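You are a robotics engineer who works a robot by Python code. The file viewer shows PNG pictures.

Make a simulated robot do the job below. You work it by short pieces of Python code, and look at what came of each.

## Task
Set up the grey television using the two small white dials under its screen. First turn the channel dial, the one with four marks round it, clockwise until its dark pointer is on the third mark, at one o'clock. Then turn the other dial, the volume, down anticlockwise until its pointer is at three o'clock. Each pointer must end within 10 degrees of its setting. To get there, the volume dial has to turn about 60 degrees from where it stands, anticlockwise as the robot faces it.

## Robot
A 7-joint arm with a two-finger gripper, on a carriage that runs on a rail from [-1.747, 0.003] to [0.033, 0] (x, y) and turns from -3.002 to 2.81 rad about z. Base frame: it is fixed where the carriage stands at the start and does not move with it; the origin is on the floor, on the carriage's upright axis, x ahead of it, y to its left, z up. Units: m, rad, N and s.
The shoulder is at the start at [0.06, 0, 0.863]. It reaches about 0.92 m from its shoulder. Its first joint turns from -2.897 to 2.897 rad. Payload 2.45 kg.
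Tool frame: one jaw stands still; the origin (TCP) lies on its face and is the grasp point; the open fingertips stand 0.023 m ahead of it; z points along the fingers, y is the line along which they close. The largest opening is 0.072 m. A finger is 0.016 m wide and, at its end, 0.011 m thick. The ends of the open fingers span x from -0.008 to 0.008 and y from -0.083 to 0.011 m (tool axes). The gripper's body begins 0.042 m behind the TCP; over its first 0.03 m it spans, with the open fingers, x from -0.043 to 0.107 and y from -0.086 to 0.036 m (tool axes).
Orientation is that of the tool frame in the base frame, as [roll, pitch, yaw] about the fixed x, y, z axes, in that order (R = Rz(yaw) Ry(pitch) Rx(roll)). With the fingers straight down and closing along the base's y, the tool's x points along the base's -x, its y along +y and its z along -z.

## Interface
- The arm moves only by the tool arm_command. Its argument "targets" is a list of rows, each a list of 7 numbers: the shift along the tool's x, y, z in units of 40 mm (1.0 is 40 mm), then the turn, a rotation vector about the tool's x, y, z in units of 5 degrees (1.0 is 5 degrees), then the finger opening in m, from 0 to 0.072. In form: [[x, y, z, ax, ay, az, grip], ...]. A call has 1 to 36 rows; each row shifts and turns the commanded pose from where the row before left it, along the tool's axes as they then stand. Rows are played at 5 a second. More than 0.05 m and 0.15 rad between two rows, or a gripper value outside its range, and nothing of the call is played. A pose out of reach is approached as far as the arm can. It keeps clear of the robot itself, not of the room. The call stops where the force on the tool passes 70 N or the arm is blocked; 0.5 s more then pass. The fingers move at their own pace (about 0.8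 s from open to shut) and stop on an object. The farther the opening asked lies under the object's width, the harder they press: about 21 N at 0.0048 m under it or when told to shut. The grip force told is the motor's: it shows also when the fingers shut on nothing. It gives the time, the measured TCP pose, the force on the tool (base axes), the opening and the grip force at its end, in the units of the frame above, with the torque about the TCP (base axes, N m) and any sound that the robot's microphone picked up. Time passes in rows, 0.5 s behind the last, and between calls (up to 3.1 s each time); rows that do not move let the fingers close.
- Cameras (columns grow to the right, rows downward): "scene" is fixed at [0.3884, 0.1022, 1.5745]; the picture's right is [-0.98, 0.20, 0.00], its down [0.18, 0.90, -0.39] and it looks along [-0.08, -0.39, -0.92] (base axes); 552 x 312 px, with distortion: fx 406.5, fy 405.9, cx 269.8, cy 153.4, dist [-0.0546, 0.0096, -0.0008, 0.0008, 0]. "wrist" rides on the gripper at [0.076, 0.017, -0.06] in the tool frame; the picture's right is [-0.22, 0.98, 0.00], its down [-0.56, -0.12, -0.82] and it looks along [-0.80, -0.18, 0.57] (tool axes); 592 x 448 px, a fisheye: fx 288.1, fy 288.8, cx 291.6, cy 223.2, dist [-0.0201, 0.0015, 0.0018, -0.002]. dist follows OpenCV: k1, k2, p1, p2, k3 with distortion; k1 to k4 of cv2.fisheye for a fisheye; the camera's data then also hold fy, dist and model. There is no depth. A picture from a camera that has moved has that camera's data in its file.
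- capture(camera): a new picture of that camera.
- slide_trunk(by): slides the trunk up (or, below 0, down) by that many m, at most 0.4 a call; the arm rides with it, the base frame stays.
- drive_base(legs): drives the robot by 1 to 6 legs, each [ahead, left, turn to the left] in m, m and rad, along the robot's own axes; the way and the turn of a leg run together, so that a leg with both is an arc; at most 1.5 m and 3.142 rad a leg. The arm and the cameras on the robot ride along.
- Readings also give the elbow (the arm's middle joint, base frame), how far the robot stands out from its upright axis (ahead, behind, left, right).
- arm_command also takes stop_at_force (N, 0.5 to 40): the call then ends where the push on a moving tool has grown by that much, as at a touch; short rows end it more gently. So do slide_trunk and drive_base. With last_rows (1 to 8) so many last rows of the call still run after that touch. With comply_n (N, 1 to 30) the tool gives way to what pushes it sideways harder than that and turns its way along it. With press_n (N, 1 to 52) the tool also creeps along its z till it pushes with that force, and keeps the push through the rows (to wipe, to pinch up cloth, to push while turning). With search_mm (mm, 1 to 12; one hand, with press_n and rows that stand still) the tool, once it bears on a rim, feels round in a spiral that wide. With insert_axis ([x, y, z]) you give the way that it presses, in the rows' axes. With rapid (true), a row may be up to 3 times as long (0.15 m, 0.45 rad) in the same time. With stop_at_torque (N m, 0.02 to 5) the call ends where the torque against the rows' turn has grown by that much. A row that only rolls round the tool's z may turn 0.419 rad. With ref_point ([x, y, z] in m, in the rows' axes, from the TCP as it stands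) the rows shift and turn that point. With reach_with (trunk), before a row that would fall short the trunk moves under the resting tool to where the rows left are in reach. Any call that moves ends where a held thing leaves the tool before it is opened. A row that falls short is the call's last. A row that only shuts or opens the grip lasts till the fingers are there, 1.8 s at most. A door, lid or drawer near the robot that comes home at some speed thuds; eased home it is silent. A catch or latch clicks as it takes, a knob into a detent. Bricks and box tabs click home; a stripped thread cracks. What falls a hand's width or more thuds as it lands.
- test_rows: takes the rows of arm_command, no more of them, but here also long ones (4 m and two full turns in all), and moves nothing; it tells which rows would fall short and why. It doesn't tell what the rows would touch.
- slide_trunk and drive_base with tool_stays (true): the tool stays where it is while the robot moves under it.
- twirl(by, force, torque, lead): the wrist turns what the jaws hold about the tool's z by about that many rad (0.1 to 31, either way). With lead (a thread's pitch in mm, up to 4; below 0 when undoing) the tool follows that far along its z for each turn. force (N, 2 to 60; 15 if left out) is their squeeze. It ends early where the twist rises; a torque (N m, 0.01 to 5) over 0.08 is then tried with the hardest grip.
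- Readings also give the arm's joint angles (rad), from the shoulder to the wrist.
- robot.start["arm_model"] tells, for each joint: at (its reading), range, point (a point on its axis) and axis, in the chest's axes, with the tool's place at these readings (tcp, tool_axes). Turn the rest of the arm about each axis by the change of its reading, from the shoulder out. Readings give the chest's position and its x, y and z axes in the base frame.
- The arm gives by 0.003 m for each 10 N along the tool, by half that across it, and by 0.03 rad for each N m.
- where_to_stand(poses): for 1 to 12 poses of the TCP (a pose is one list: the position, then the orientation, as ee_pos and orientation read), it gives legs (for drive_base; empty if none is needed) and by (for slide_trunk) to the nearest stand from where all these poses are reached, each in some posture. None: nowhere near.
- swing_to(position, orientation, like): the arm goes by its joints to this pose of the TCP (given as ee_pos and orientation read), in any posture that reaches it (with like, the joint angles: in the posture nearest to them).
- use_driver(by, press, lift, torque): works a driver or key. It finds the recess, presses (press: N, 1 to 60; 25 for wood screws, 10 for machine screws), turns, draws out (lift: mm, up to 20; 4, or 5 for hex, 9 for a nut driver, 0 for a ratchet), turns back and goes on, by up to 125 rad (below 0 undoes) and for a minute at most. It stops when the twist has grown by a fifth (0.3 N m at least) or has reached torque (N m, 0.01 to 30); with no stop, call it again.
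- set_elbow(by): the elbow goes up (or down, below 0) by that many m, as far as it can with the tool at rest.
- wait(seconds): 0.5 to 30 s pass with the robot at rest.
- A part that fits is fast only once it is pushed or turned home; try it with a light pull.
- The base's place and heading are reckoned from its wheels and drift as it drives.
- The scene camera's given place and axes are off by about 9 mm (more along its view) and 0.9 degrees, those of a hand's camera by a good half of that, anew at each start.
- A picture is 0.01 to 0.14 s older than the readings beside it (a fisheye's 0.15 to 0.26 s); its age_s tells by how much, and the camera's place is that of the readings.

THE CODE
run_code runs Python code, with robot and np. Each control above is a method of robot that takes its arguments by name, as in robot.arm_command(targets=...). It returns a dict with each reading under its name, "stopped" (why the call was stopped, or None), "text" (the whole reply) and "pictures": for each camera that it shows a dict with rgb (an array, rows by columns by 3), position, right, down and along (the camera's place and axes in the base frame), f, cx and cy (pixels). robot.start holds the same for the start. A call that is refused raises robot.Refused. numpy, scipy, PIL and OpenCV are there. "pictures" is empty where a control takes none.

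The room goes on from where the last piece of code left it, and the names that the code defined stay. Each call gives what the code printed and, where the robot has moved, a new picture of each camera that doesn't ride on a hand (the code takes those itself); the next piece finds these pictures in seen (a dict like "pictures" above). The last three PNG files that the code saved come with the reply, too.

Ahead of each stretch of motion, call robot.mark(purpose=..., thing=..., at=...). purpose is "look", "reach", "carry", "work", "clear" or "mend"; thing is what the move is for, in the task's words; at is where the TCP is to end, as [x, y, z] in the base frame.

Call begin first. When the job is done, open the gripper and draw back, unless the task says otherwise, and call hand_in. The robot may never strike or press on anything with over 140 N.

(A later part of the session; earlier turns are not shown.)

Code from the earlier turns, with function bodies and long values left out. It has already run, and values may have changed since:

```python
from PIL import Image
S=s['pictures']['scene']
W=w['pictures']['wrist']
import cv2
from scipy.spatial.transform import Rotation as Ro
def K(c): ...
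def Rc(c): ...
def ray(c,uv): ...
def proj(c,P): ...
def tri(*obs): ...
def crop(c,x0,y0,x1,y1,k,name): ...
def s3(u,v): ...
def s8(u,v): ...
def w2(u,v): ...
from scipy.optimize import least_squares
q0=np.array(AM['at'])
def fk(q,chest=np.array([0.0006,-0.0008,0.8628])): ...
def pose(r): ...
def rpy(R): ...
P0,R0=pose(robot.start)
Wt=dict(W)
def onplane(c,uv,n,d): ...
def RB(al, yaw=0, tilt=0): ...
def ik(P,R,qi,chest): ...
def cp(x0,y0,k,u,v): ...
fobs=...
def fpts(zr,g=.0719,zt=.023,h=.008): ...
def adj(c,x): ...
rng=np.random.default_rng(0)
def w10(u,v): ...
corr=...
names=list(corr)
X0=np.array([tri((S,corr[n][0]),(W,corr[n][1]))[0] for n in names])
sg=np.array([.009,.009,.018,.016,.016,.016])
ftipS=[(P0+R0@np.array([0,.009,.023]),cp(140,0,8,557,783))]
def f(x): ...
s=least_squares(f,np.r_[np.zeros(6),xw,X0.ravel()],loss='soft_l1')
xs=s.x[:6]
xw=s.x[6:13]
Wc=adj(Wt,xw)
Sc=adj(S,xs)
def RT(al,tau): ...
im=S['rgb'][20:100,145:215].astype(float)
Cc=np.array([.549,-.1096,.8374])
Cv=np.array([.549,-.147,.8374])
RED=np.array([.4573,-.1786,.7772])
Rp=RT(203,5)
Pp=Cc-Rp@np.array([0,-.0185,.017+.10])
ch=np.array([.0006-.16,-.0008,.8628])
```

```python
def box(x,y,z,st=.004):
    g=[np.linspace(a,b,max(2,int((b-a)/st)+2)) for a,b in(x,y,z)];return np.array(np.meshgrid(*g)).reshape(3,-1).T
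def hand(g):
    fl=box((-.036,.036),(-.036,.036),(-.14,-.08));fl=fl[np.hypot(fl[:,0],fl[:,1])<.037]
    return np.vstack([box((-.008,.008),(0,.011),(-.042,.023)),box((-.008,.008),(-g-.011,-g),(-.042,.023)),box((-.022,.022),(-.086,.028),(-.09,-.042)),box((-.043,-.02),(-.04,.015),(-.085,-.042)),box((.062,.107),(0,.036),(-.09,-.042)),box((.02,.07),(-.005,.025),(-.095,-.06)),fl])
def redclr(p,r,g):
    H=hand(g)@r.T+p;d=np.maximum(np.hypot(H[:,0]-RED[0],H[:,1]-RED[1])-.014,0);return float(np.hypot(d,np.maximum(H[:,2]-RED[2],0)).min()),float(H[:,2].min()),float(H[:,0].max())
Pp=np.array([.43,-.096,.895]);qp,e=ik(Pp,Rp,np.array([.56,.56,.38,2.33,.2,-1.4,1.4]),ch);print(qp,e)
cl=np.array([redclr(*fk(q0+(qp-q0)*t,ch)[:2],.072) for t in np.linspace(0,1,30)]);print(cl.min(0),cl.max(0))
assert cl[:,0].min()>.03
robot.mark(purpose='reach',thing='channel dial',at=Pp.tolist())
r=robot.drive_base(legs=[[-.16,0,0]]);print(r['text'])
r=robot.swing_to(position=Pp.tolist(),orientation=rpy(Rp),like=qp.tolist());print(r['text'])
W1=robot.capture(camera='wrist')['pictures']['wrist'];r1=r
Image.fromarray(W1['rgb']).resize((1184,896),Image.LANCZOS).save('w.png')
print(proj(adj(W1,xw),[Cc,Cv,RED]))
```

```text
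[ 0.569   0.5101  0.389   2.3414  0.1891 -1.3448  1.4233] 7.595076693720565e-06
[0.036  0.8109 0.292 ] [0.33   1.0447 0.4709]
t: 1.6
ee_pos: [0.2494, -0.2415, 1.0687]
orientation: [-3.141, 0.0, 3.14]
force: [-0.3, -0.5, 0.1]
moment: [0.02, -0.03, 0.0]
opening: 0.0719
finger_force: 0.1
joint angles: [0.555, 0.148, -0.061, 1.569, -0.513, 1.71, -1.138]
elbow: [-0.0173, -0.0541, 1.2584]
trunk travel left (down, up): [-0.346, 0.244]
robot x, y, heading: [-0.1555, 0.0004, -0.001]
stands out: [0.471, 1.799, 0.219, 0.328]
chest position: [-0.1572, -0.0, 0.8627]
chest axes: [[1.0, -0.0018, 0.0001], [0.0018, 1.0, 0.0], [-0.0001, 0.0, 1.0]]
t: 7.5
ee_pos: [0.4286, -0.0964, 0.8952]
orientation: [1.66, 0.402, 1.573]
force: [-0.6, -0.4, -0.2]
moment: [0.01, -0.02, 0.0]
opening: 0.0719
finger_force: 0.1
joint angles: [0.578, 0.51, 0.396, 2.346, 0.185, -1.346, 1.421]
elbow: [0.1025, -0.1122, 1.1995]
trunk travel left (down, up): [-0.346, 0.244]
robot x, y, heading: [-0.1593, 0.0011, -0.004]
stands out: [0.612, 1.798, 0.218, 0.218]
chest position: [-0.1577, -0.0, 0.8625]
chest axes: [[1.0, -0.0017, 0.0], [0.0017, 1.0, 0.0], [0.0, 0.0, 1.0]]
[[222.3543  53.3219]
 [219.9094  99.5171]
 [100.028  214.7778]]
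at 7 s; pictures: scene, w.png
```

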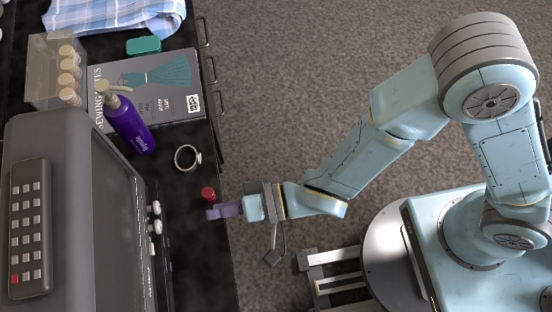

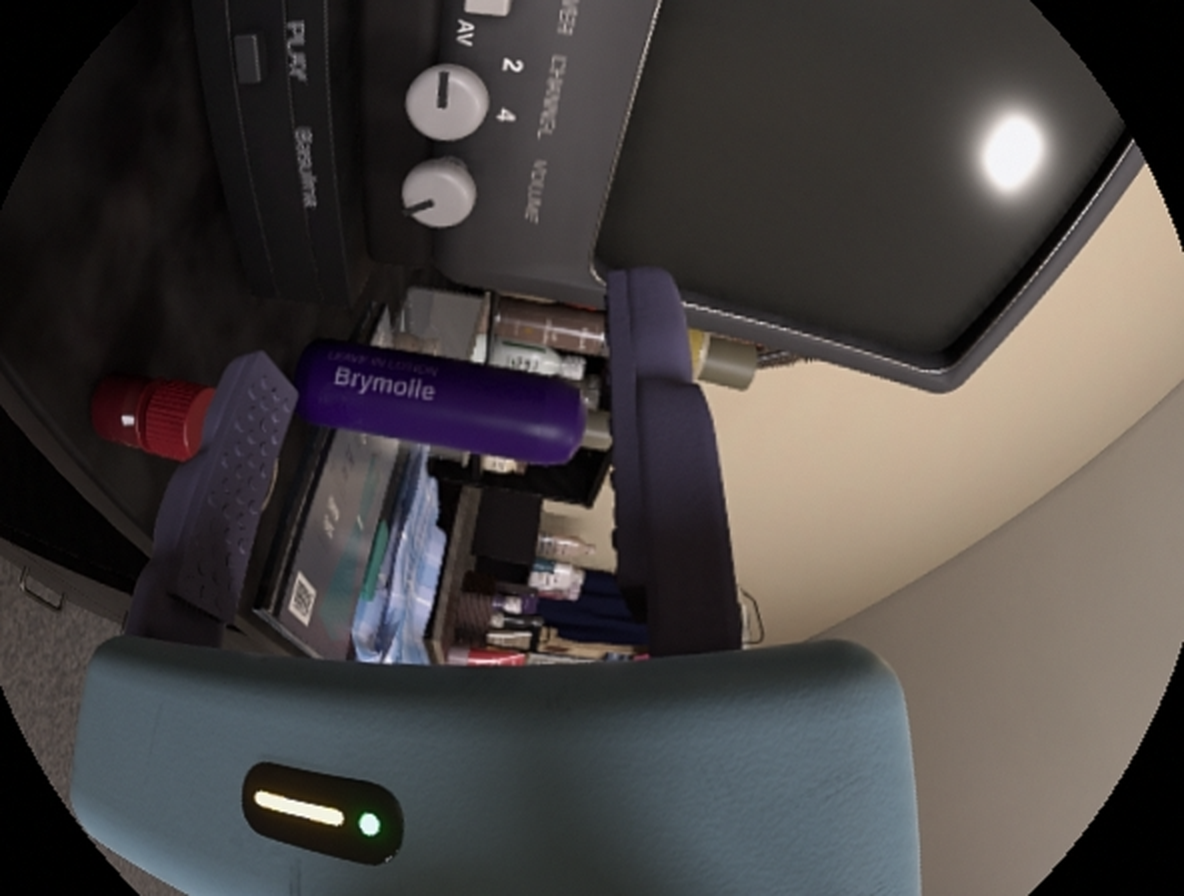

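```python
S1=seen['scene']
crop(W1,185,0,285,125,9,'w1.png');crop(S1,130,170,310,280,7,'s2.png')
W1c=adj(W1,xw)
def rect(c,x,yc=-.125,zc=.84,hw=.06,hh=.04,res=1e-4):
    ys=yc+hw-(np.arange(int(round(2*hw/res)))+.5)*res;zs=zc+hh-(np.arange(int(round(2*hh/res)))+.5)*res
    Y,Z=np.meshgrid(ys,zs);uv=proj(c,np.c_[np.full(Y.size,x),Y.ravel(),Z.ravel()]).astype('float32').reshape(*Y.shape,2)
    return cv2.remap(c['rgb'],uv[...,0],uv[...,1],cv2.INTER_CUBIC)
Image.fromarray(rect(W1c,.547)).save('r.png')
```

```text
at 7 s; pictures: w1.png, s2.png, r.png
```

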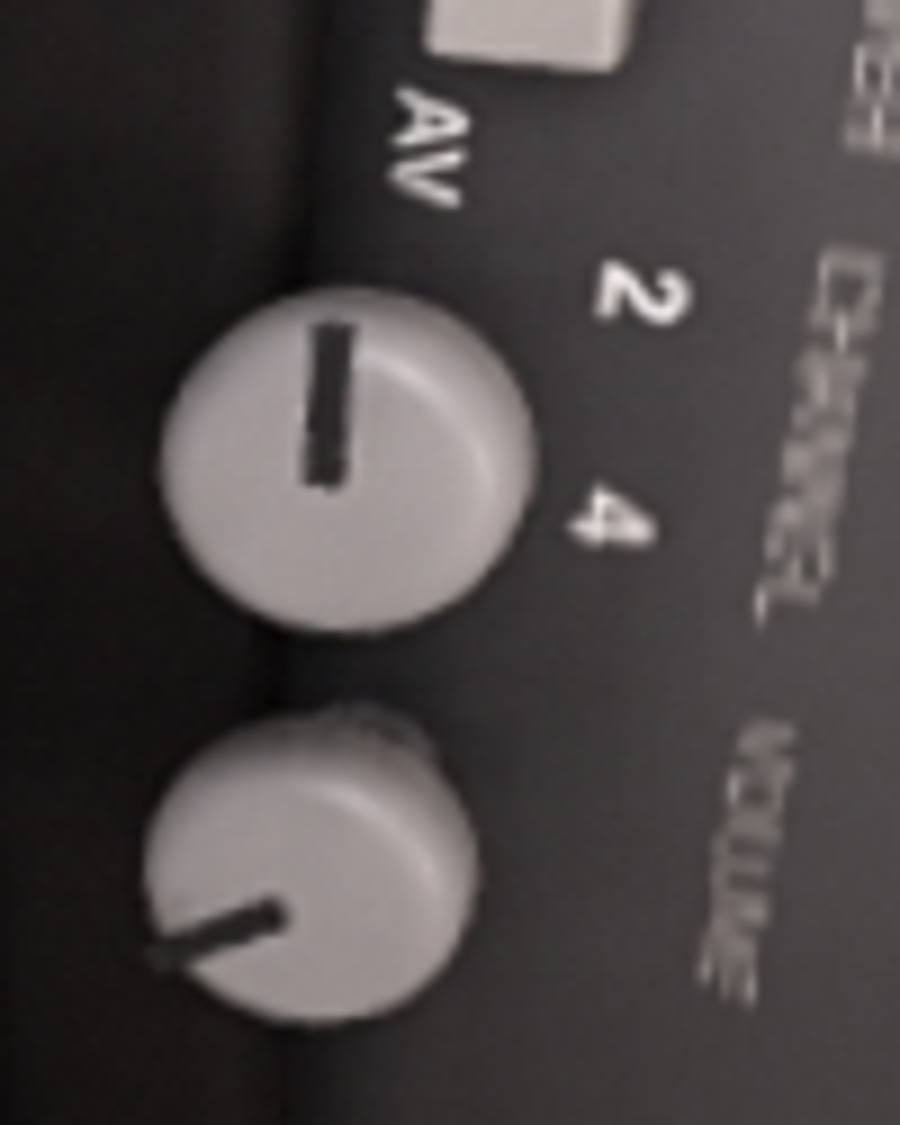

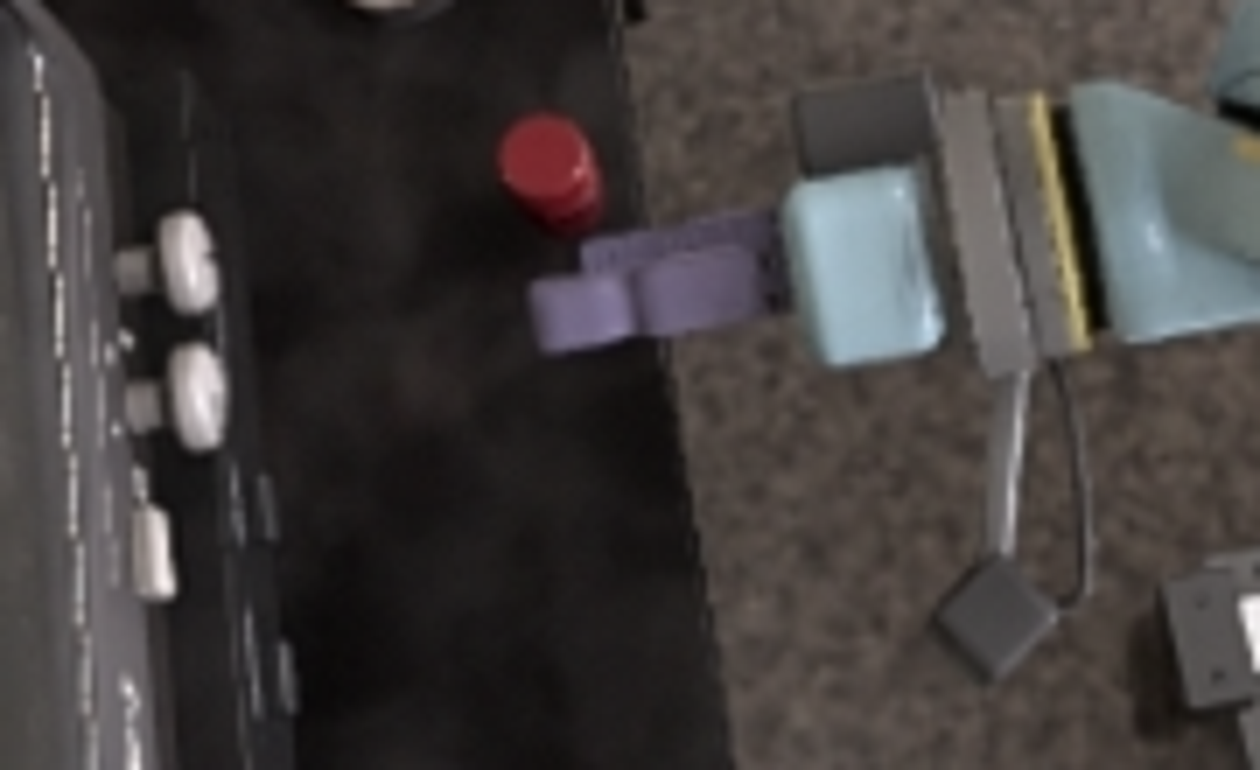

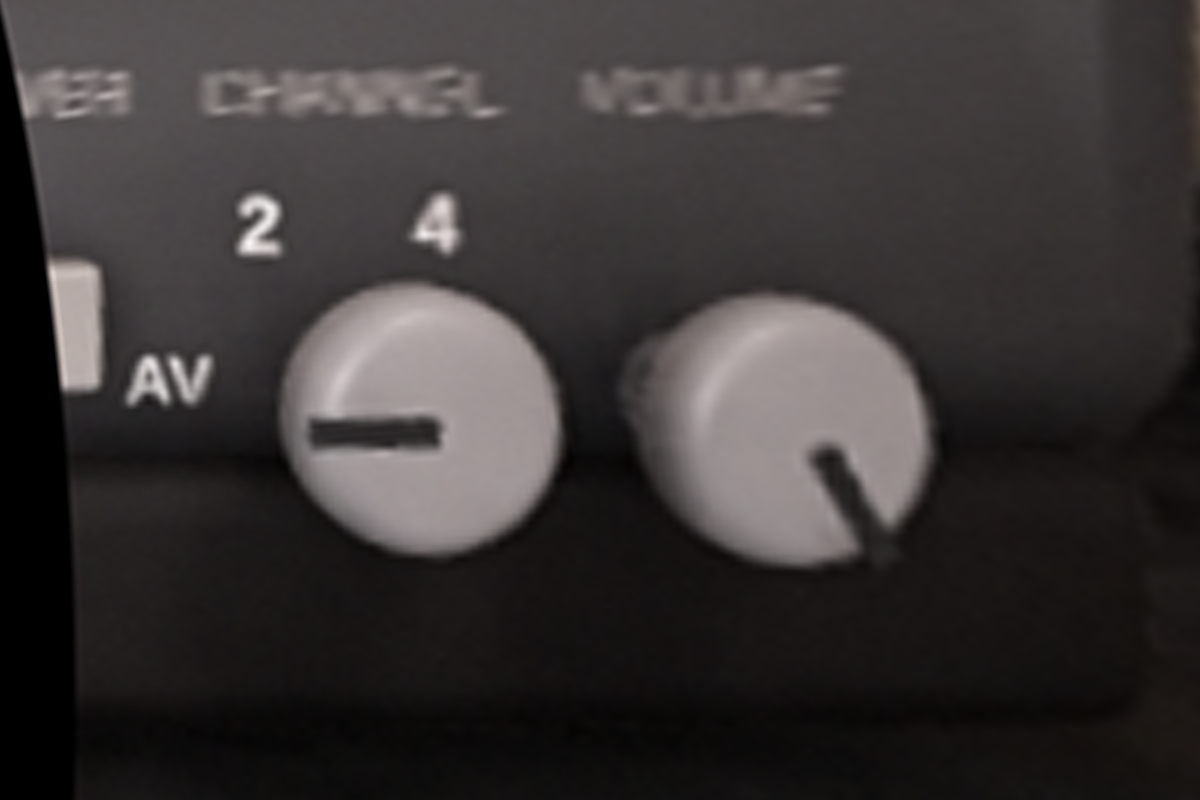

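```python
def w9(u,v): return cp(185,0,9,u,v)
def s7(u,v): return cp(130,170,7,u,v)
cams={'S':S,'W':W,'W1':W1}
obs=[]
for n in names: obs+=[(n,'S',corr[n][0],.8),(n,'W',corr[n][1],.8)]
obs+=[('chan','W1',w9(349,459),.4),('vol','W1',w9(311,868),.4),('m9','W1',w9(430,148),.6),('m11','W1',w9(641,293),.6),('m1','W1',w9(612,521),.6),
 ('cp0','W1',w9(324,490),.4),('cp1','W1',w9(334,322),.4),('vp0','W1',w9(288,912),.4),('vp1','W1',w9(150,961),.6),
 ('cp0','W',w10(611,295),.4),('cp1','W',w10(708,291),.6),('vp0','W',w10(322,308),.4),('vp1','W',w10(252,267),.6)]
P1,R1=pose(r1)
known=[('S',ftipS[0][0],ftipS[0][1],1.5),('S',P1+R1@[-.008,-.0719,.023],s7(580,240),.7),('S',P1+R1@[0,.009,.023],s7(532,318),1.)]
def BA():
    global xs,xw,Wc,Sc,PT
    nm=list(dict.fromkeys(o[0] for o in obs));X0=np.array([tri(*[(adj(cams[o[1]],xs if o[1]=='S' else xw),o[2]) for o in obs if o[0]==n])[0] for n in nm])
    cn=[c for c in cams if c!='S'];nc=len(cn)
    def f(x):
        C={c:adj(adj(cams[c],x[6:12]),x[13+6*i:19+6*i]) for i,c in enumerate(cn)};C['S']=adj(S,x[:6]);X=x[13+6*nc:].reshape(-1,3)
        r=[]
        for c in C:
            oo=[o for o in obs if o[1]==c]
            r.append(((proj(C[c],X[[nm.index(o[0]) for o in oo]])-[o[2] for o in oo])/np.array([o[3] for o in oo])[:,None]).ravel())
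        r+=[((proj(C[c],p)-uv)/sg_).ravel() for c,p,uv,sg_ in known]
        r+=[((proj(adj(Wt,x[6:12]),fpts(x[12]))-fobs)/.8).ravel(),x[:6]/sg,x[6:12]/(sg*.6),(x[13:13+6*nc].reshape(-1,6)/[.0005,.0005,.0005,.002,.002,.002]).ravel()]
        r+=[((proj(adj(Wt,x[6:12]),fpts(x[12],g)[ii])-uv)/.8).ravel() for g,ii,uv in fextra]
        return np.concatenate(r)
    s=least_squares(f,np.r_[xs,xw,np.zeros(6*nc),X0.ravel()],loss='soft_l1',x_scale=.001)
    xs=s.x[:6];xw=s.x[6:13];Wc=adj(Wt,xw);Sc=adj(S,xs);PT=dict(zip(nm,s.x[13+6*nc:].reshape(-1,3)))
    print(s.cost,xs,xw,Wc['position']);print(s.x[13:13+6*nc].reshape(-1,6))
    for n in nm: print(n,PT[n])
fextra=[]
BA()
```

```text
10.919622981560142 [ 0.0053 -0.0057  0.0115 -0.0036 -0.0025 -0.0091] [-0.0053  0.0006  0.0138 -0.0106  0.0124 -0.0033 -0.0308] [ 0.0675  0.0088 -0.0534]
[[ 0.0001  0.0001 -0.0001 -0.      0.0003  0.0002]
 [-0.0001  0.0001 -0.     -0.0004 -0.0004 -0.0002]]
vol [ 0.5489 -0.1443  0.8371]
chan [ 0.5487 -0.1075  0.8382]
btn [ 0.5591 -0.0673  0.846 ]
red [ 0.4575 -0.1768  0.777 ]
pump [ 0.5909 -0.3309  0.9792]
book [ 0.4388 -0.3651  0.7507]
scr [ 0.567  -0.1837  0.8986]
m9 [ 0.5653 -0.0876  0.8381]
m11 [ 0.5661 -0.0978  0.8549]
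m1 [ 0.5661 -0.1179  0.8552]
watch [ 0.4973 -0.2761  0.7443]
green [ 0.5681 -0.5962  0.749 ]
cp0 [ 0.5432 -0.1077  0.838 ]
cp1 [ 0.5432 -0.0944  0.8378]
vp0 [ 0.5434 -0.1451  0.8367]
vp1 [ 0.5435 -0.1515  0.8254]
at 7 s; pictures: none, as the robot has not moved
```

```python
Cc=PT['chan'].copy();Cv=PT['vol'].copy();RED=PT['red'].copy()
cmd=[Pp.copy(),Rp.copy()]
def mkrows(ps):
    p,R=cmd;rows=[]
    for P,Rn,g in ps:
        rows.append([*(R.T@(P-p)/.04),*(Ro.from_matrix(R.T@Rn).as_rotvec()/np.radians(5)),float(g)]);p,R=P,Rn
    return [[float(v) for v in r_] for r_ in rows]
def go(ps,**kw):
    r=robot.arm_command(targets=mkrows(ps),**kw);print(r['text'])
    if r['stopped']: cmd[:]=pose(r);print('STOPPED',r['stopped'])
    else: cmd[:]=[np.array(ps[-1][0]),ps[-1][1]]
    p,R=pose(r);print('err mm',(p-ps[-1][0])*1e3,'deg',np.degrees(Ro.from_matrix(ps[-1][1].T@R).as_rotvec()));return r
def ease(n): t=np.arange(1,n+1)/n;return t*t*(3-2*t)
def bez(pts,t):
    pts=[np.array(p,float) for p in pts]
    while len(pts)>1: pts=[a+(b-a)*t for a,b in zip(pts,pts[1:])]
    return pts[0]
def wshot(r): return r['pictures']['wrist'] if 'wrist' in r.get('pictures',{}) else robot.capture(camera='wrist')['pictures']['wrist']
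G=.036
Ps=Cc-Rp@np.array([0,-.0165,.017+.024])
ps=[(bez([cmd[0],Ps-Rp[:,2]*.035,Ps],t),Rp,max(G,.072-(.072-G)*(i+1)/4)) for i,t in enumerate(ease(8))]
print([round(redclr(p,R,g+.012)[0],3) for p,R,g in ps])
print(robot.test_rows(targets=mkrows(ps))['text'])
robot.mark(purpose='reach',thing='channel dial',at=(Cc-Rp@np.array([0,-.0137,.017])).tolist())
r2=go(ps)
W2=robot.capture(camera='wrist')['pictures']['wrist']
Image.fromarray(W2['rgb']).resize((1184,896),Image.LANCZOS).save('w.png')
print(proj(adj(W2,xw),[Cc,Cv,PT['cp0'],PT['vp0']]))
crop(W2,190,20,350,220,6,'w1.png')
```

```text
[0.045, 0.048, 0.05, 0.038, 0.026, 0.019, 0.017, 0.017]
every row is in reach
t: 9.3
ee_pos: [0.5089, -0.0985, 0.8591]
orientation: [1.659, 0.403, 1.571]
force: [-0.3, -0.9, -0.1]
moment: [0.02, 0.03, -0.04]
opening: 0.0362
finger_force: 0.1
joint angles: [0.499, 0.7, 0.374, 2.096, 0.178, -1.265, 1.347]
elbow: [0.1583, -0.1261, 1.149]
joints allow a turn about the tool's z of: [3.665, -6.283]
trunk travel left (down, up): [-0.346, 0.244]
robot x, y, heading: [-0.1593, 0.0011, -0.004]
stands out: [0.692, 1.798, 0.218, 0.218]
chest position: [-0.1577, -0.0001, 0.8625]
chest axes: [[1.0, -0.0018, 0.0], [0.0018, 1.0, 0.0001], [0.0, -0.0001, 1.0]]
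err mm [-0.4153  1.1552  2.4533] deg [ 0.0491  0.0028 -0.0908]
[[260.7202 129.1853]
 [250.1599 185.2367]
 [257.831  137.9805]
 [247.4549 194.5502]]
at 9 s; pictures: scene, w.png, w1.png
```

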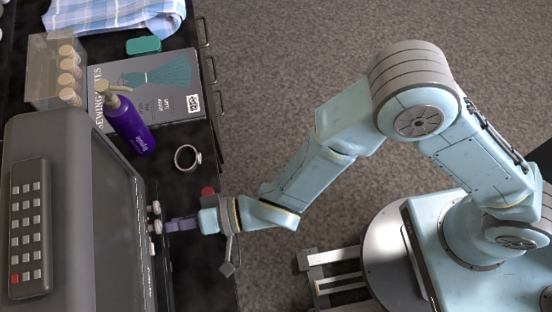

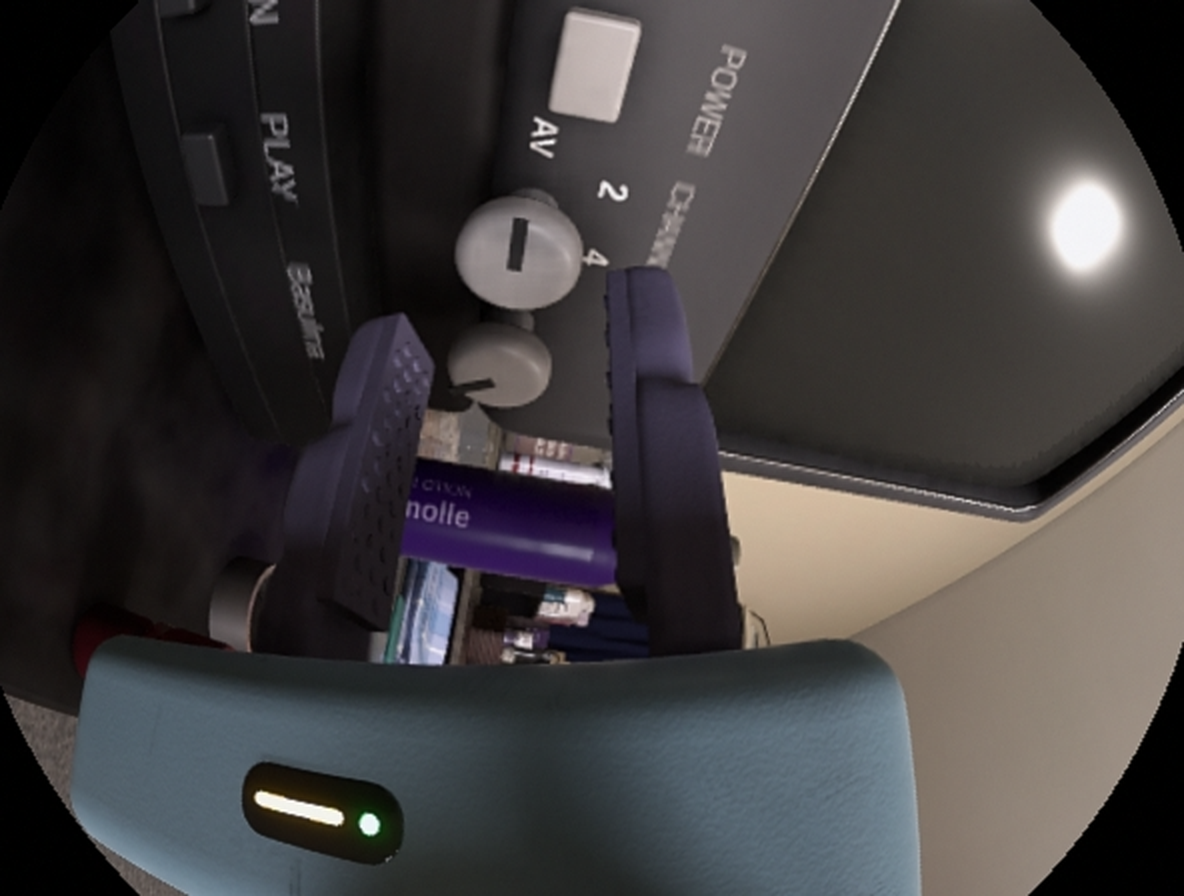

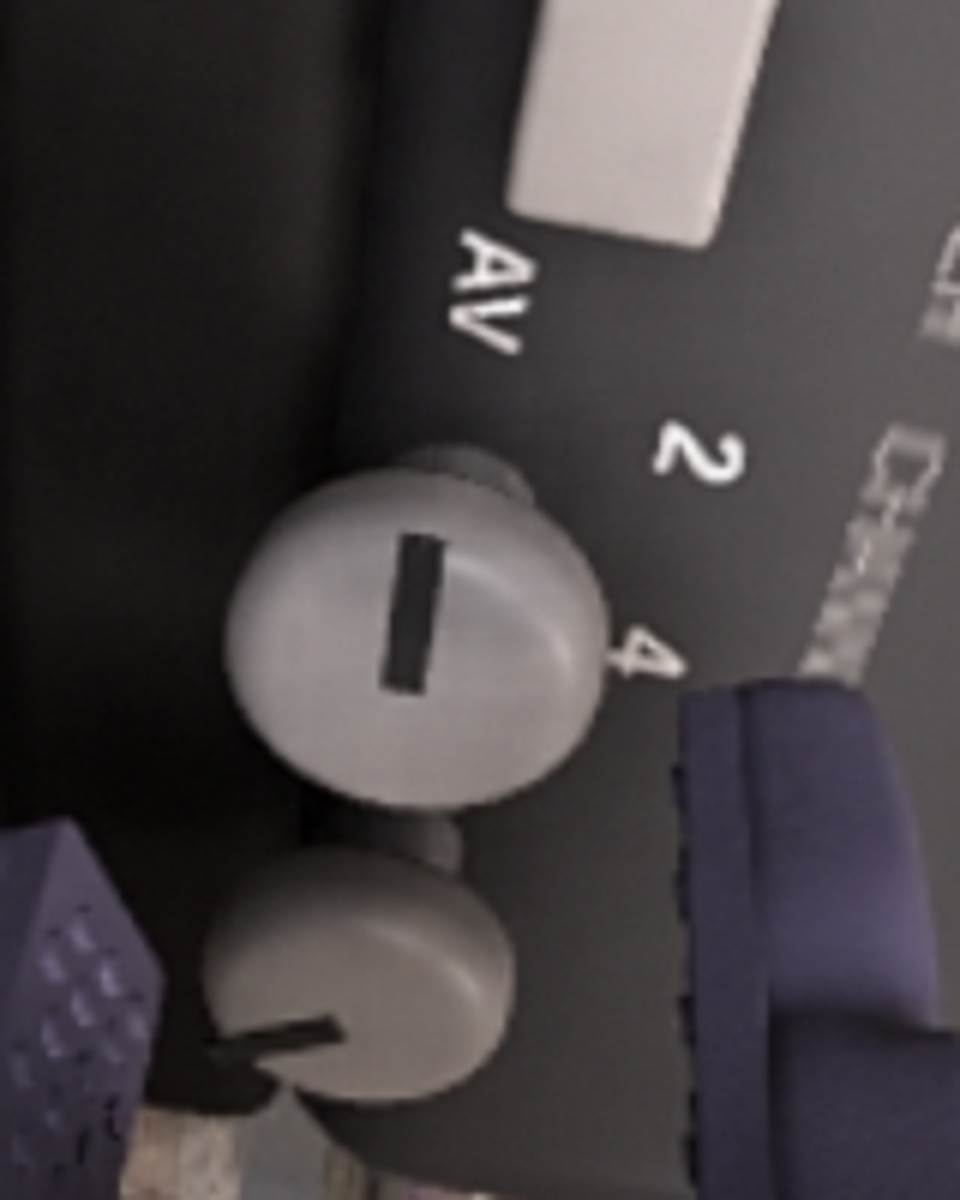

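```python
def w6(u,v): return cp(190,20,6,u,v)
for c,r in((W,robot.start),(W1,r1),(W2,r2)):
    p,R=pose(r);print(R.T@(c['position']-p),np.degrees(Ro.from_matrix(Rc(Wt).T@R.T@Rc(c)).as_rotvec()),(fk(np.array(r['joint angles']),np.array(r['chest position']))[0]-p)*1e3)
cams['W2']=W2
obs+=[('chan','W2',w6(417,638),.5),('vol','W2',w6(360,975),.5),('m9','W2',w6(491,291),.6),('m11','W2',w6(699,455),.6),('m1','W2',w6(645,657),.6),
 ('cp0','W2',w6(402,692),.4),('cp1','W2',w6(424,539),.4),('vp0','W2',w6(341,1026),.4),('vp1','W2',w6(210,1052),.6)]
fextra=[(.0362,[3,4],np.array([w6(70,817),w6(166,979)]))]
BA()
def toolpose(c):
    # tool pose implied by a corrected camera
    R=Rc(c)@Rc(Wc).T;return c['position']-R@Wc['position'],R
def locate(c,oo):
    c0=adj(c,xw)
    s=least_squares(lambda x:np.r_[((proj(adj(c0,x),[PT[n] for n,_ in oo])-[u for _,u in oo])/.5).ravel(),x[:3]/.001,x[3:]/.002],np.zeros(6),x_scale=.001)
    return adj(c0,s.x)
c2=locate(W2,[(o[0],o[2]) for o in obs if o[1]=='W2']);p,R=toolpose(c2);print('tool',p,'dial in tool',R.T@(PT['chan']-p))
Image.fromarray(rect(c2,PT['chan'][0])).save('r.png')
crop(seen['scene'],130,170,260,280,8,'s2.png')
```

```text
[ 0.0777  0.0165 -0.0608] [ 0. -0.  0.] [ 0.1057 -1.1174 -0.5303]
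[ 0.0779  0.0168 -0.0599] [ 0.1171  0.1118 -0.0435] [ 1.4591  0.8914 -0.9143]
[ 0.077   0.0149 -0.0605] [ 0.1217  0.0926 -0.0625] [ 1.0021  0.9317 -2.4619]
20.260810509719377 [ 0.007  -0.0054  0.0107 -0.0036 -0.0059 -0.0036] [-0.0049 -0.0001  0.0143 -0.0153  0.0087 -0.0014 -0.0303] [ 0.0673  0.0092 -0.0526]
[[-0.0001  0.0001 -0.0001 -0.0001 -0.0004 -0.0001]
 [-0.0003 -0.0002  0.0001  0.0006 -0.0007 -0.0002]
 [ 0.0002  0.0005 -0.0005 -0.0008  0.0001 -0.    ]]
vol [ 0.5511 -0.1456  0.8365]
chan [ 0.5514 -0.1087  0.8375]
btn [ 0.5615 -0.0685  0.8454]
red [ 0.4594 -0.1778  0.7763]
pump [ 0.5914 -0.3323  0.9797]
book [ 0.4399 -0.3661  0.7509]
scr [ 0.5684 -0.185   0.8986]
m9 [ 0.5675 -0.0888  0.8376]
m11 [ 0.5679 -0.0991  0.8546]
m1 [ 0.5679 -0.1193  0.8547]
watch [ 0.499  -0.2774  0.744 ]
green [ 0.5687 -0.5988  0.749 ]
cp0 [ 0.5456 -0.1088  0.8374]
cp1 [ 0.5451 -0.0954  0.8374]
vp0 [ 0.546  -0.1465  0.8359]
vp1 [ 0.5458 -0.1528  0.8247]
tool [ 0.5083 -0.0993  0.8583] dial in tool [-0.0006 -0.0189  0.045 ]
at 9 s; pictures: r.png, s2.png
```

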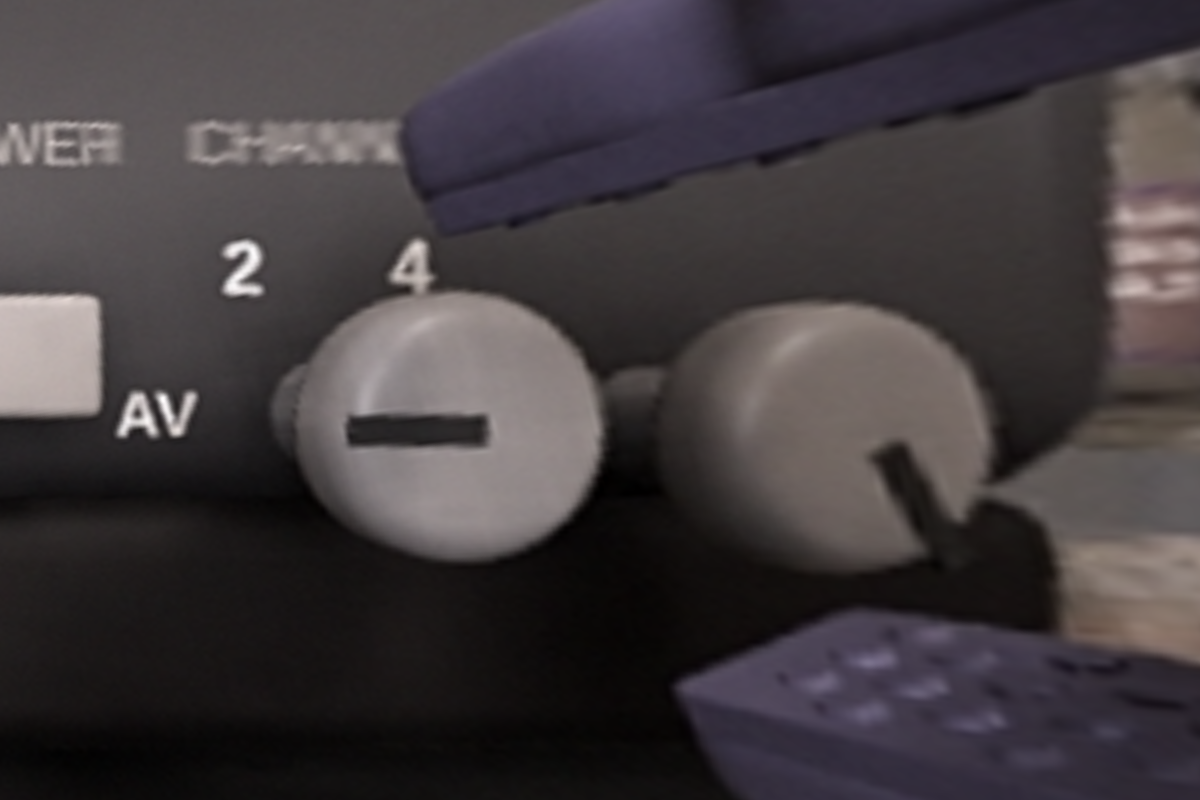

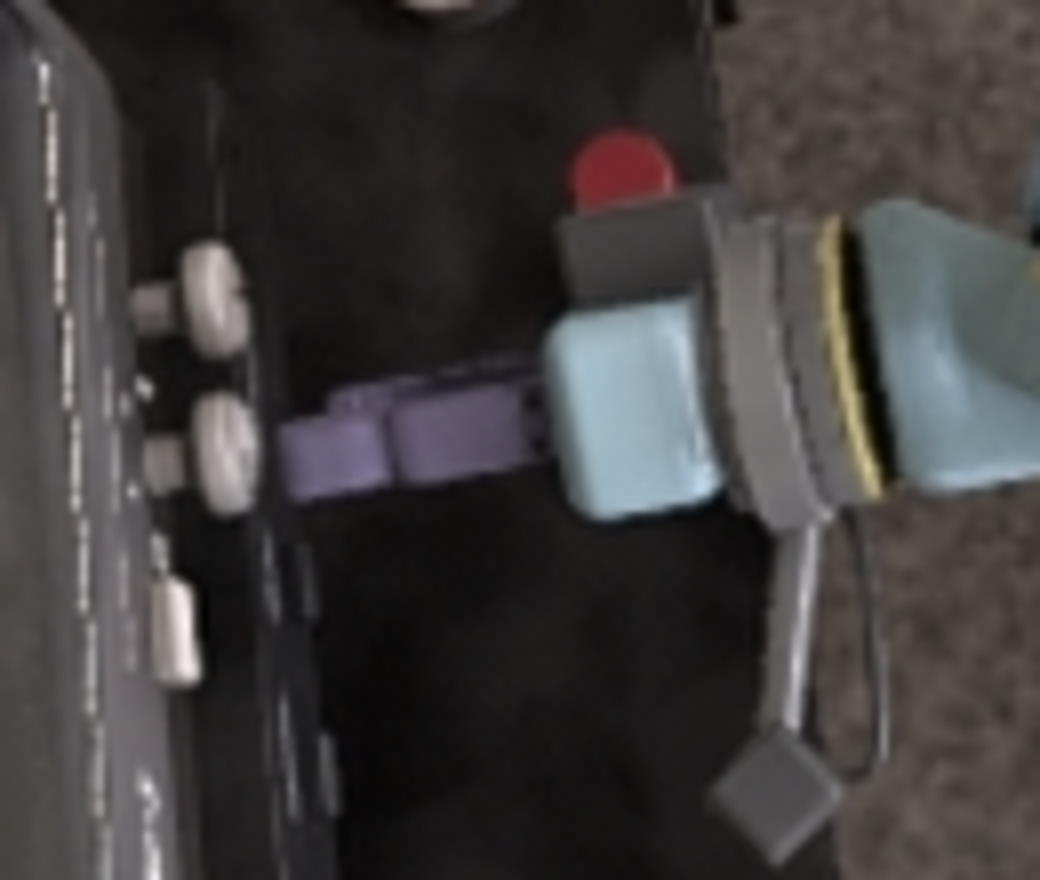

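```python
Cc=cmd[0]+cmd[1]@np.array([-.0005,-.0186,.044]);print(Cc)
def at(C,R,y,z,x=0): return C-R@np.array([x,-y,z])
Pa=at(Cc,Rp,.0155,.0165)
ps=[(cmd[0]+(Pa-cmd[0])*t,Rp,G) for t in ease(4)]
ps+=[(at(Cc,Rp,.014,.0165),Rp,.028),(at(Cc,Rp,.013,.0165),Rp,.022),(at(Cc,Rp,.013,.0165),Rp,.022)]
r3=go(ps)
W3=robot.capture(camera='wrist')['pictures']['wrist']
crop(W3,190,50,370,270,5,'w1.png')
```

```text
[ 0.5515 -0.1089  0.8363]
t: 11.0
ee_pos: [0.5365, -0.1022, 0.8498]
orientation: [1.659, 0.4, 1.574]
force: [0.8, 1.3, 0.8]
moment: [0.05, 0.01, -0.02]
opening: 0.0265
finger_force: 20.5
joint angles: [0.48, 0.749, 0.365, 2.002, 0.155, -1.21, 1.332]
elbow: [0.1745, -0.1295, 1.1348]
joints allow a turn about the tool's z of: [3.84, -6.283]
trunk travel left (down, up): [-0.346, 0.244]
robot x, y, heading: [-0.1593, 0.0011, -0.004]
stands out: [0.719, 1.798, 0.218, 0.218]
chest position: [-0.1577, 0.0001, 0.8625]
chest axes: [[1.0, -0.0016, 0.0], [0.0016, 1.0, -0.0002], [0.0, 0.0002, 1.0]]
err mm [0.2775 1.0317 0.2994] deg [-0.0179  0.1755  0.0666]
at 11 s; pictures: scene, w1.png
```

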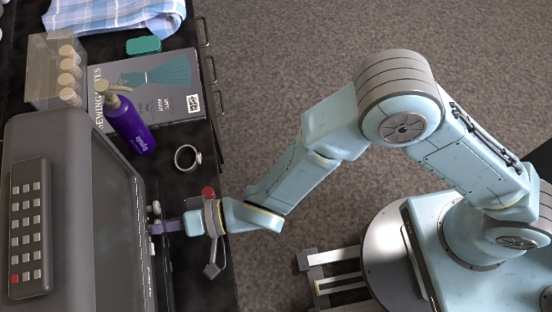

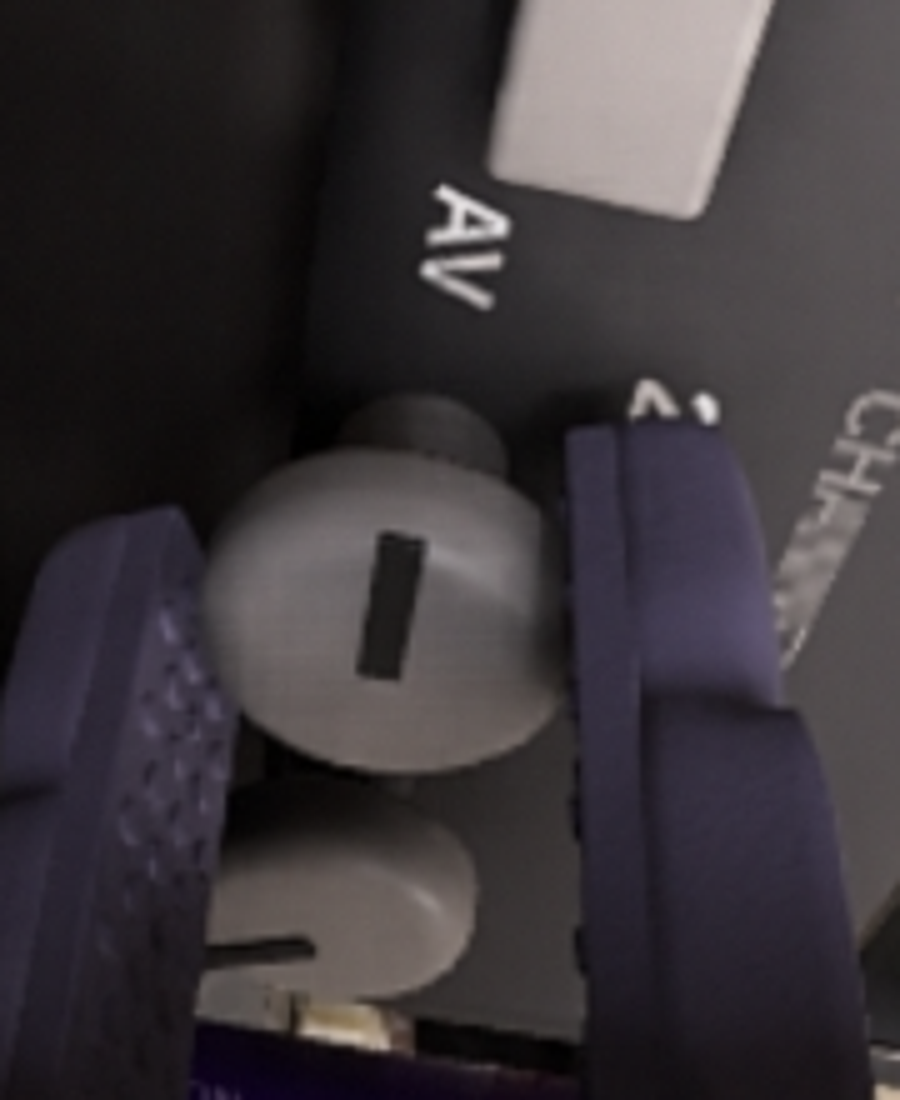

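```python
def trap(n):
    v=np.ones(n);v[0]=v[-1]=.45;v[1]=v[-2]=.85;return np.cumsum(v)/v.sum()
def stroke(C,a0,a1,tau,y,z,g,n=9,x=0): return [(at(C,RT(a0+(a1-a0)*t,tau),y,z,x),RT(a0+(a1-a0)*t,tau),g) for t in trap(n)]
ps=stroke(Cc,203,143,5,.013,.0165,.022)
print([np.round(redclr(p,R,.0265),3).tolist() for p,R,g in ps])
robot.mark(purpose='work',thing='channel dial',at=ps[-1][0].tolist())
r4=go(ps)
W4=robot.capture(camera='wrist')['pictures']['wrist']
crop(W4,150,20,400,270,4,'w1.png');Image.fromarray(rect(adj(W4,xw),.5455)).save('r.png')
```

```text
[[0.013, 0.765, 0.56], [0.018, 0.765, 0.56], [0.027, 0.767, 0.56], [0.035, 0.768, 0.56], [0.036, 0.766, 0.56], [0.034, 0.765, 0.56], [0.033, 0.766, 0.56], [0.035, 0.768, 0.56], [0.036, 0.769, 0.56]]
t: 13.1
ee_pos: [0.5356, -0.1172, 0.8491]
orientation: [1.658, -0.643, 1.576]
force: [1.7, 1.4, 2.5]
moment: [0.03, 0.03, 0.18]
opening: 0.0265
finger_force: 20.3
joint angles: [0.81, 0.892, 0.759, 1.974, -0.012, -1.073, 2.087]
elbow: [0.1493, -0.2241, 1.0954]
joints allow a turn about the tool's z of: [2.793, -6.283]
trunk travel left (down, up): [-0.346, 0.244]
robot x, y, heading: [-0.1593, 0.0011, -0.004]
stands out: [0.719, 1.798, 0.218, 0.304]
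chest position: [-0.1591, -0.0002, 0.8625]
chest axes: [[1.0, -0.0017, 0.0002], [0.0017, 1.0, 0.0001], [-0.0002, -0.0001, 1.0]]
heard: click
err mm [-0.6225  0.3131  1.3529] deg [ 0.1755  0.2236 -0.179 ]
at 13 s; pictures: scene, w1.png, r.png
```

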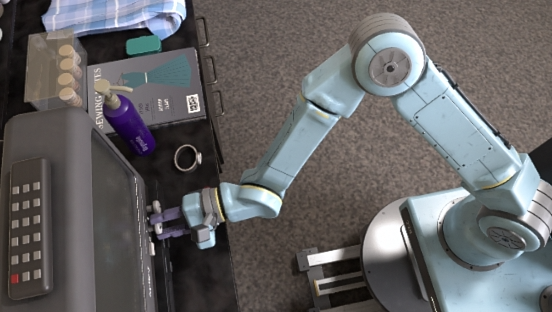

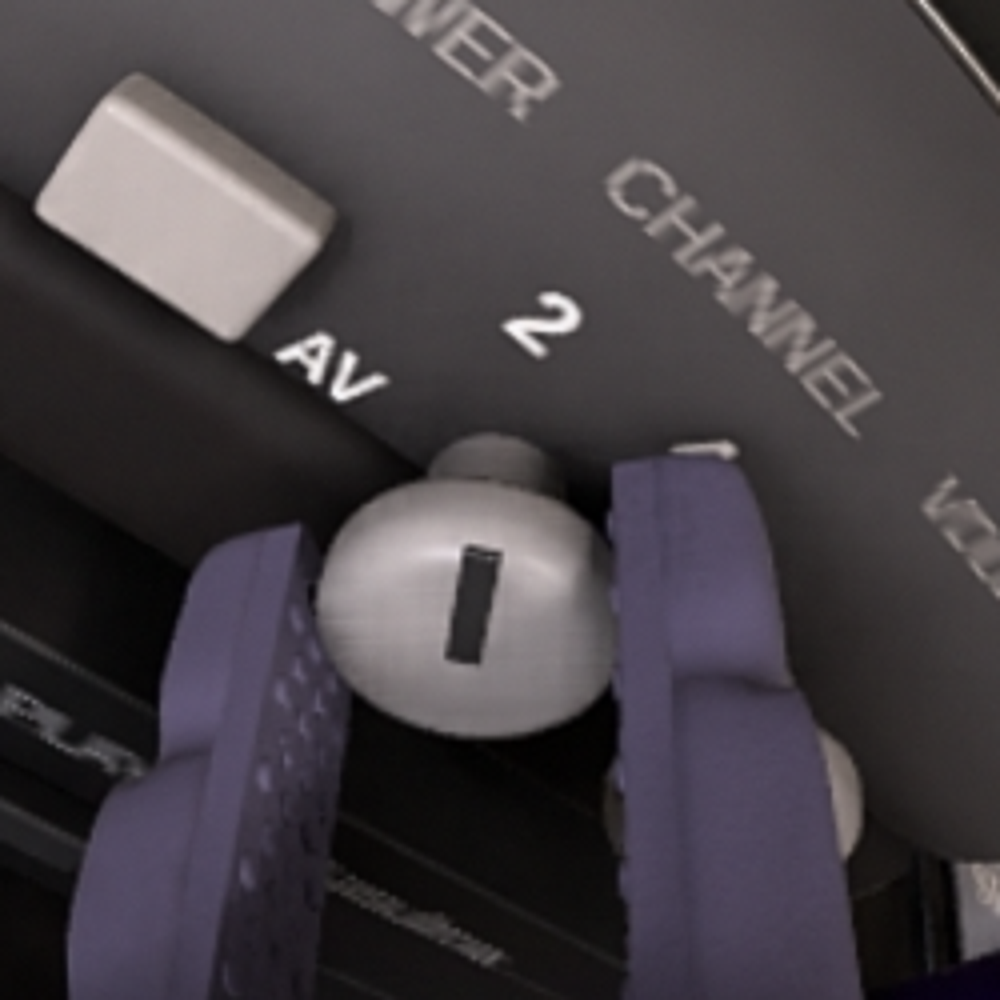

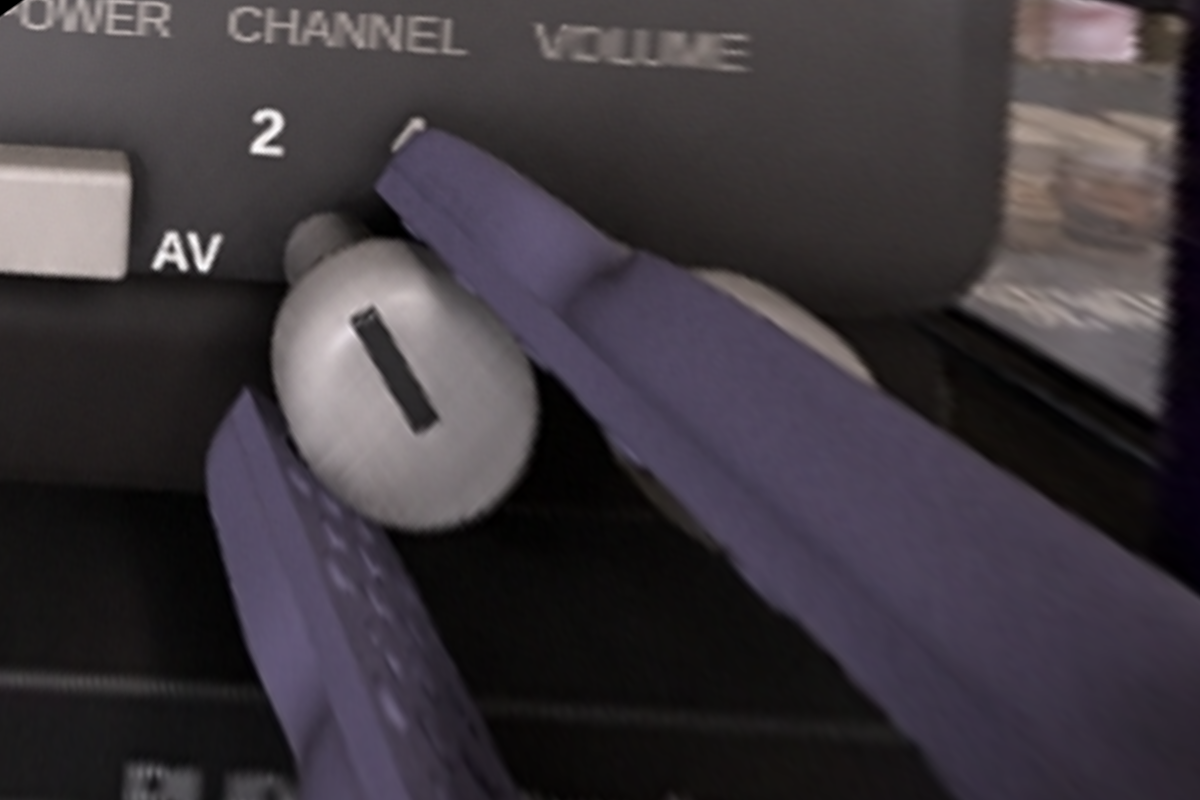

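```python
def w5(u,v): return cp(190,50,5,u,v)
def w4(u,v): return cp(150,20,4,u,v)
cams['W3']=W3;cams['W4']=W4
obs+=[('m9','W3',w5(463,247),.7),('cp0','W3',w5(379,677),.4),('cp1','W3',w5(403,537),.5),('vp0','W3',w5(314,950),.6),('chan','W3',w5(393,611),.8),
('m9','W4',w4(331,367),.7),('m11','W4',w4(544,324),.6),('cp0','W4',w4(464,661),.4),('chan','W4',w4(472,607),.8),('cp2','W4',w4(483,552),.5),
('bl','W4',w4(233,343),.6),('bl','W3',w5(489,177),.6),('bl','W2',w6(507,210),.6),('bl','W1',w9(424,53),.6),
('Lend','W4',w4(860,434),.7),('Lend','W1',w9(760,622),.7),('Rend','W4',w4(527,120),.7),('Rend','W1',w9(845,150),.7),('Rend','W2',w2(687,153),.8)]
obs=[o for o in obs if o[0]!='cp2']
P2,R2=pose(r2)
known+=[('S',P2+R2@[-.008,-.0362,.023],cp(130,170,8,327,390),.7),('S',P2+R2@[0,.009,.023],cp(130,170,8,280,464),1.)]
BA()
for k in('W3','W4'):
    c=locate(cams[k],[(o[0],o[2]) for o in obs if o[1]==k]);p,R=toolpose(c);print(k,p,R.T@(PT['chan']-p),R.T@(PT['cp0']-p))
Image.fromarray(rect(c,PT['m11'][0],yc=-.09,zc=.86,hw=.12,hh=.08,res=2e-4)).save('r.png')
Image.fromarray(W4['rgb']).resize((1184,896),Image.LANCZOS).save('w.png')
```

```text
33.77474878622174 [ 0.0075 -0.0055  0.0098 -0.0038 -0.0064 -0.0034] [-0.0049 -0.0001  0.0142 -0.0161  0.0086 -0.0018 -0.0304] [ 0.0675  0.0092 -0.0526]
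[[-0.0001  0.     -0.0001  0.0001 -0.0005  0.    ]
 [-0.0004 -0.0004  0.0002  0.0004 -0.0014  0.0003]
 [-0.      0.0002 -0.0004 -0.0013 -0.0005  0.0001]
 [ 0.0002 -0.0001 -0.0003  0.0008  0.0004  0.0002]
 [ 0.0002  0.0003 -0.0001 -0.0004  0.0008 -0.0014]]
vol [ 0.5513 -0.1457  0.8362]
chan [ 0.5515 -0.1084  0.8373]
btn [ 0.5617 -0.0683  0.8451]
red [ 0.4595 -0.1778  0.7758]
pump [ 0.5916 -0.3324  0.9797]
book [ 0.44   -0.3664  0.7505]
scr [ 0.5686 -0.185   0.8984]
m9 [ 0.5682 -0.089   0.8373]
m11 [ 0.5681 -0.0995  0.8543]
m1 [ 0.5681 -0.1193  0.8545]
watch [ 0.4993 -0.2776  0.7435]
green [ 0.5689 -0.5991  0.7491]
cp0 [ 0.5456 -0.1085  0.8372]
cp1 [ 0.5457 -0.0956  0.8371]
vp0 [ 0.5458 -0.1464  0.8357]
vp1 [ 0.546  -0.1529  0.8244]
bl [ 0.5628 -0.0799  0.8378]
Lend [ 0.5627 -0.1236  0.8679]
Rend [ 0.5698 -0.0865  0.8673]
W3 [ 0.5364 -0.1026  0.8508] [-0.0001 -0.0133  0.0163] [-0.0001 -0.014   0.0104]
W4 [ 0.5364 -0.1173  0.849 ] [ 0.0001 -0.0133  0.0163] [-0.     -0.0138  0.0105]
at 13 s; pictures: r.png, w.png
```

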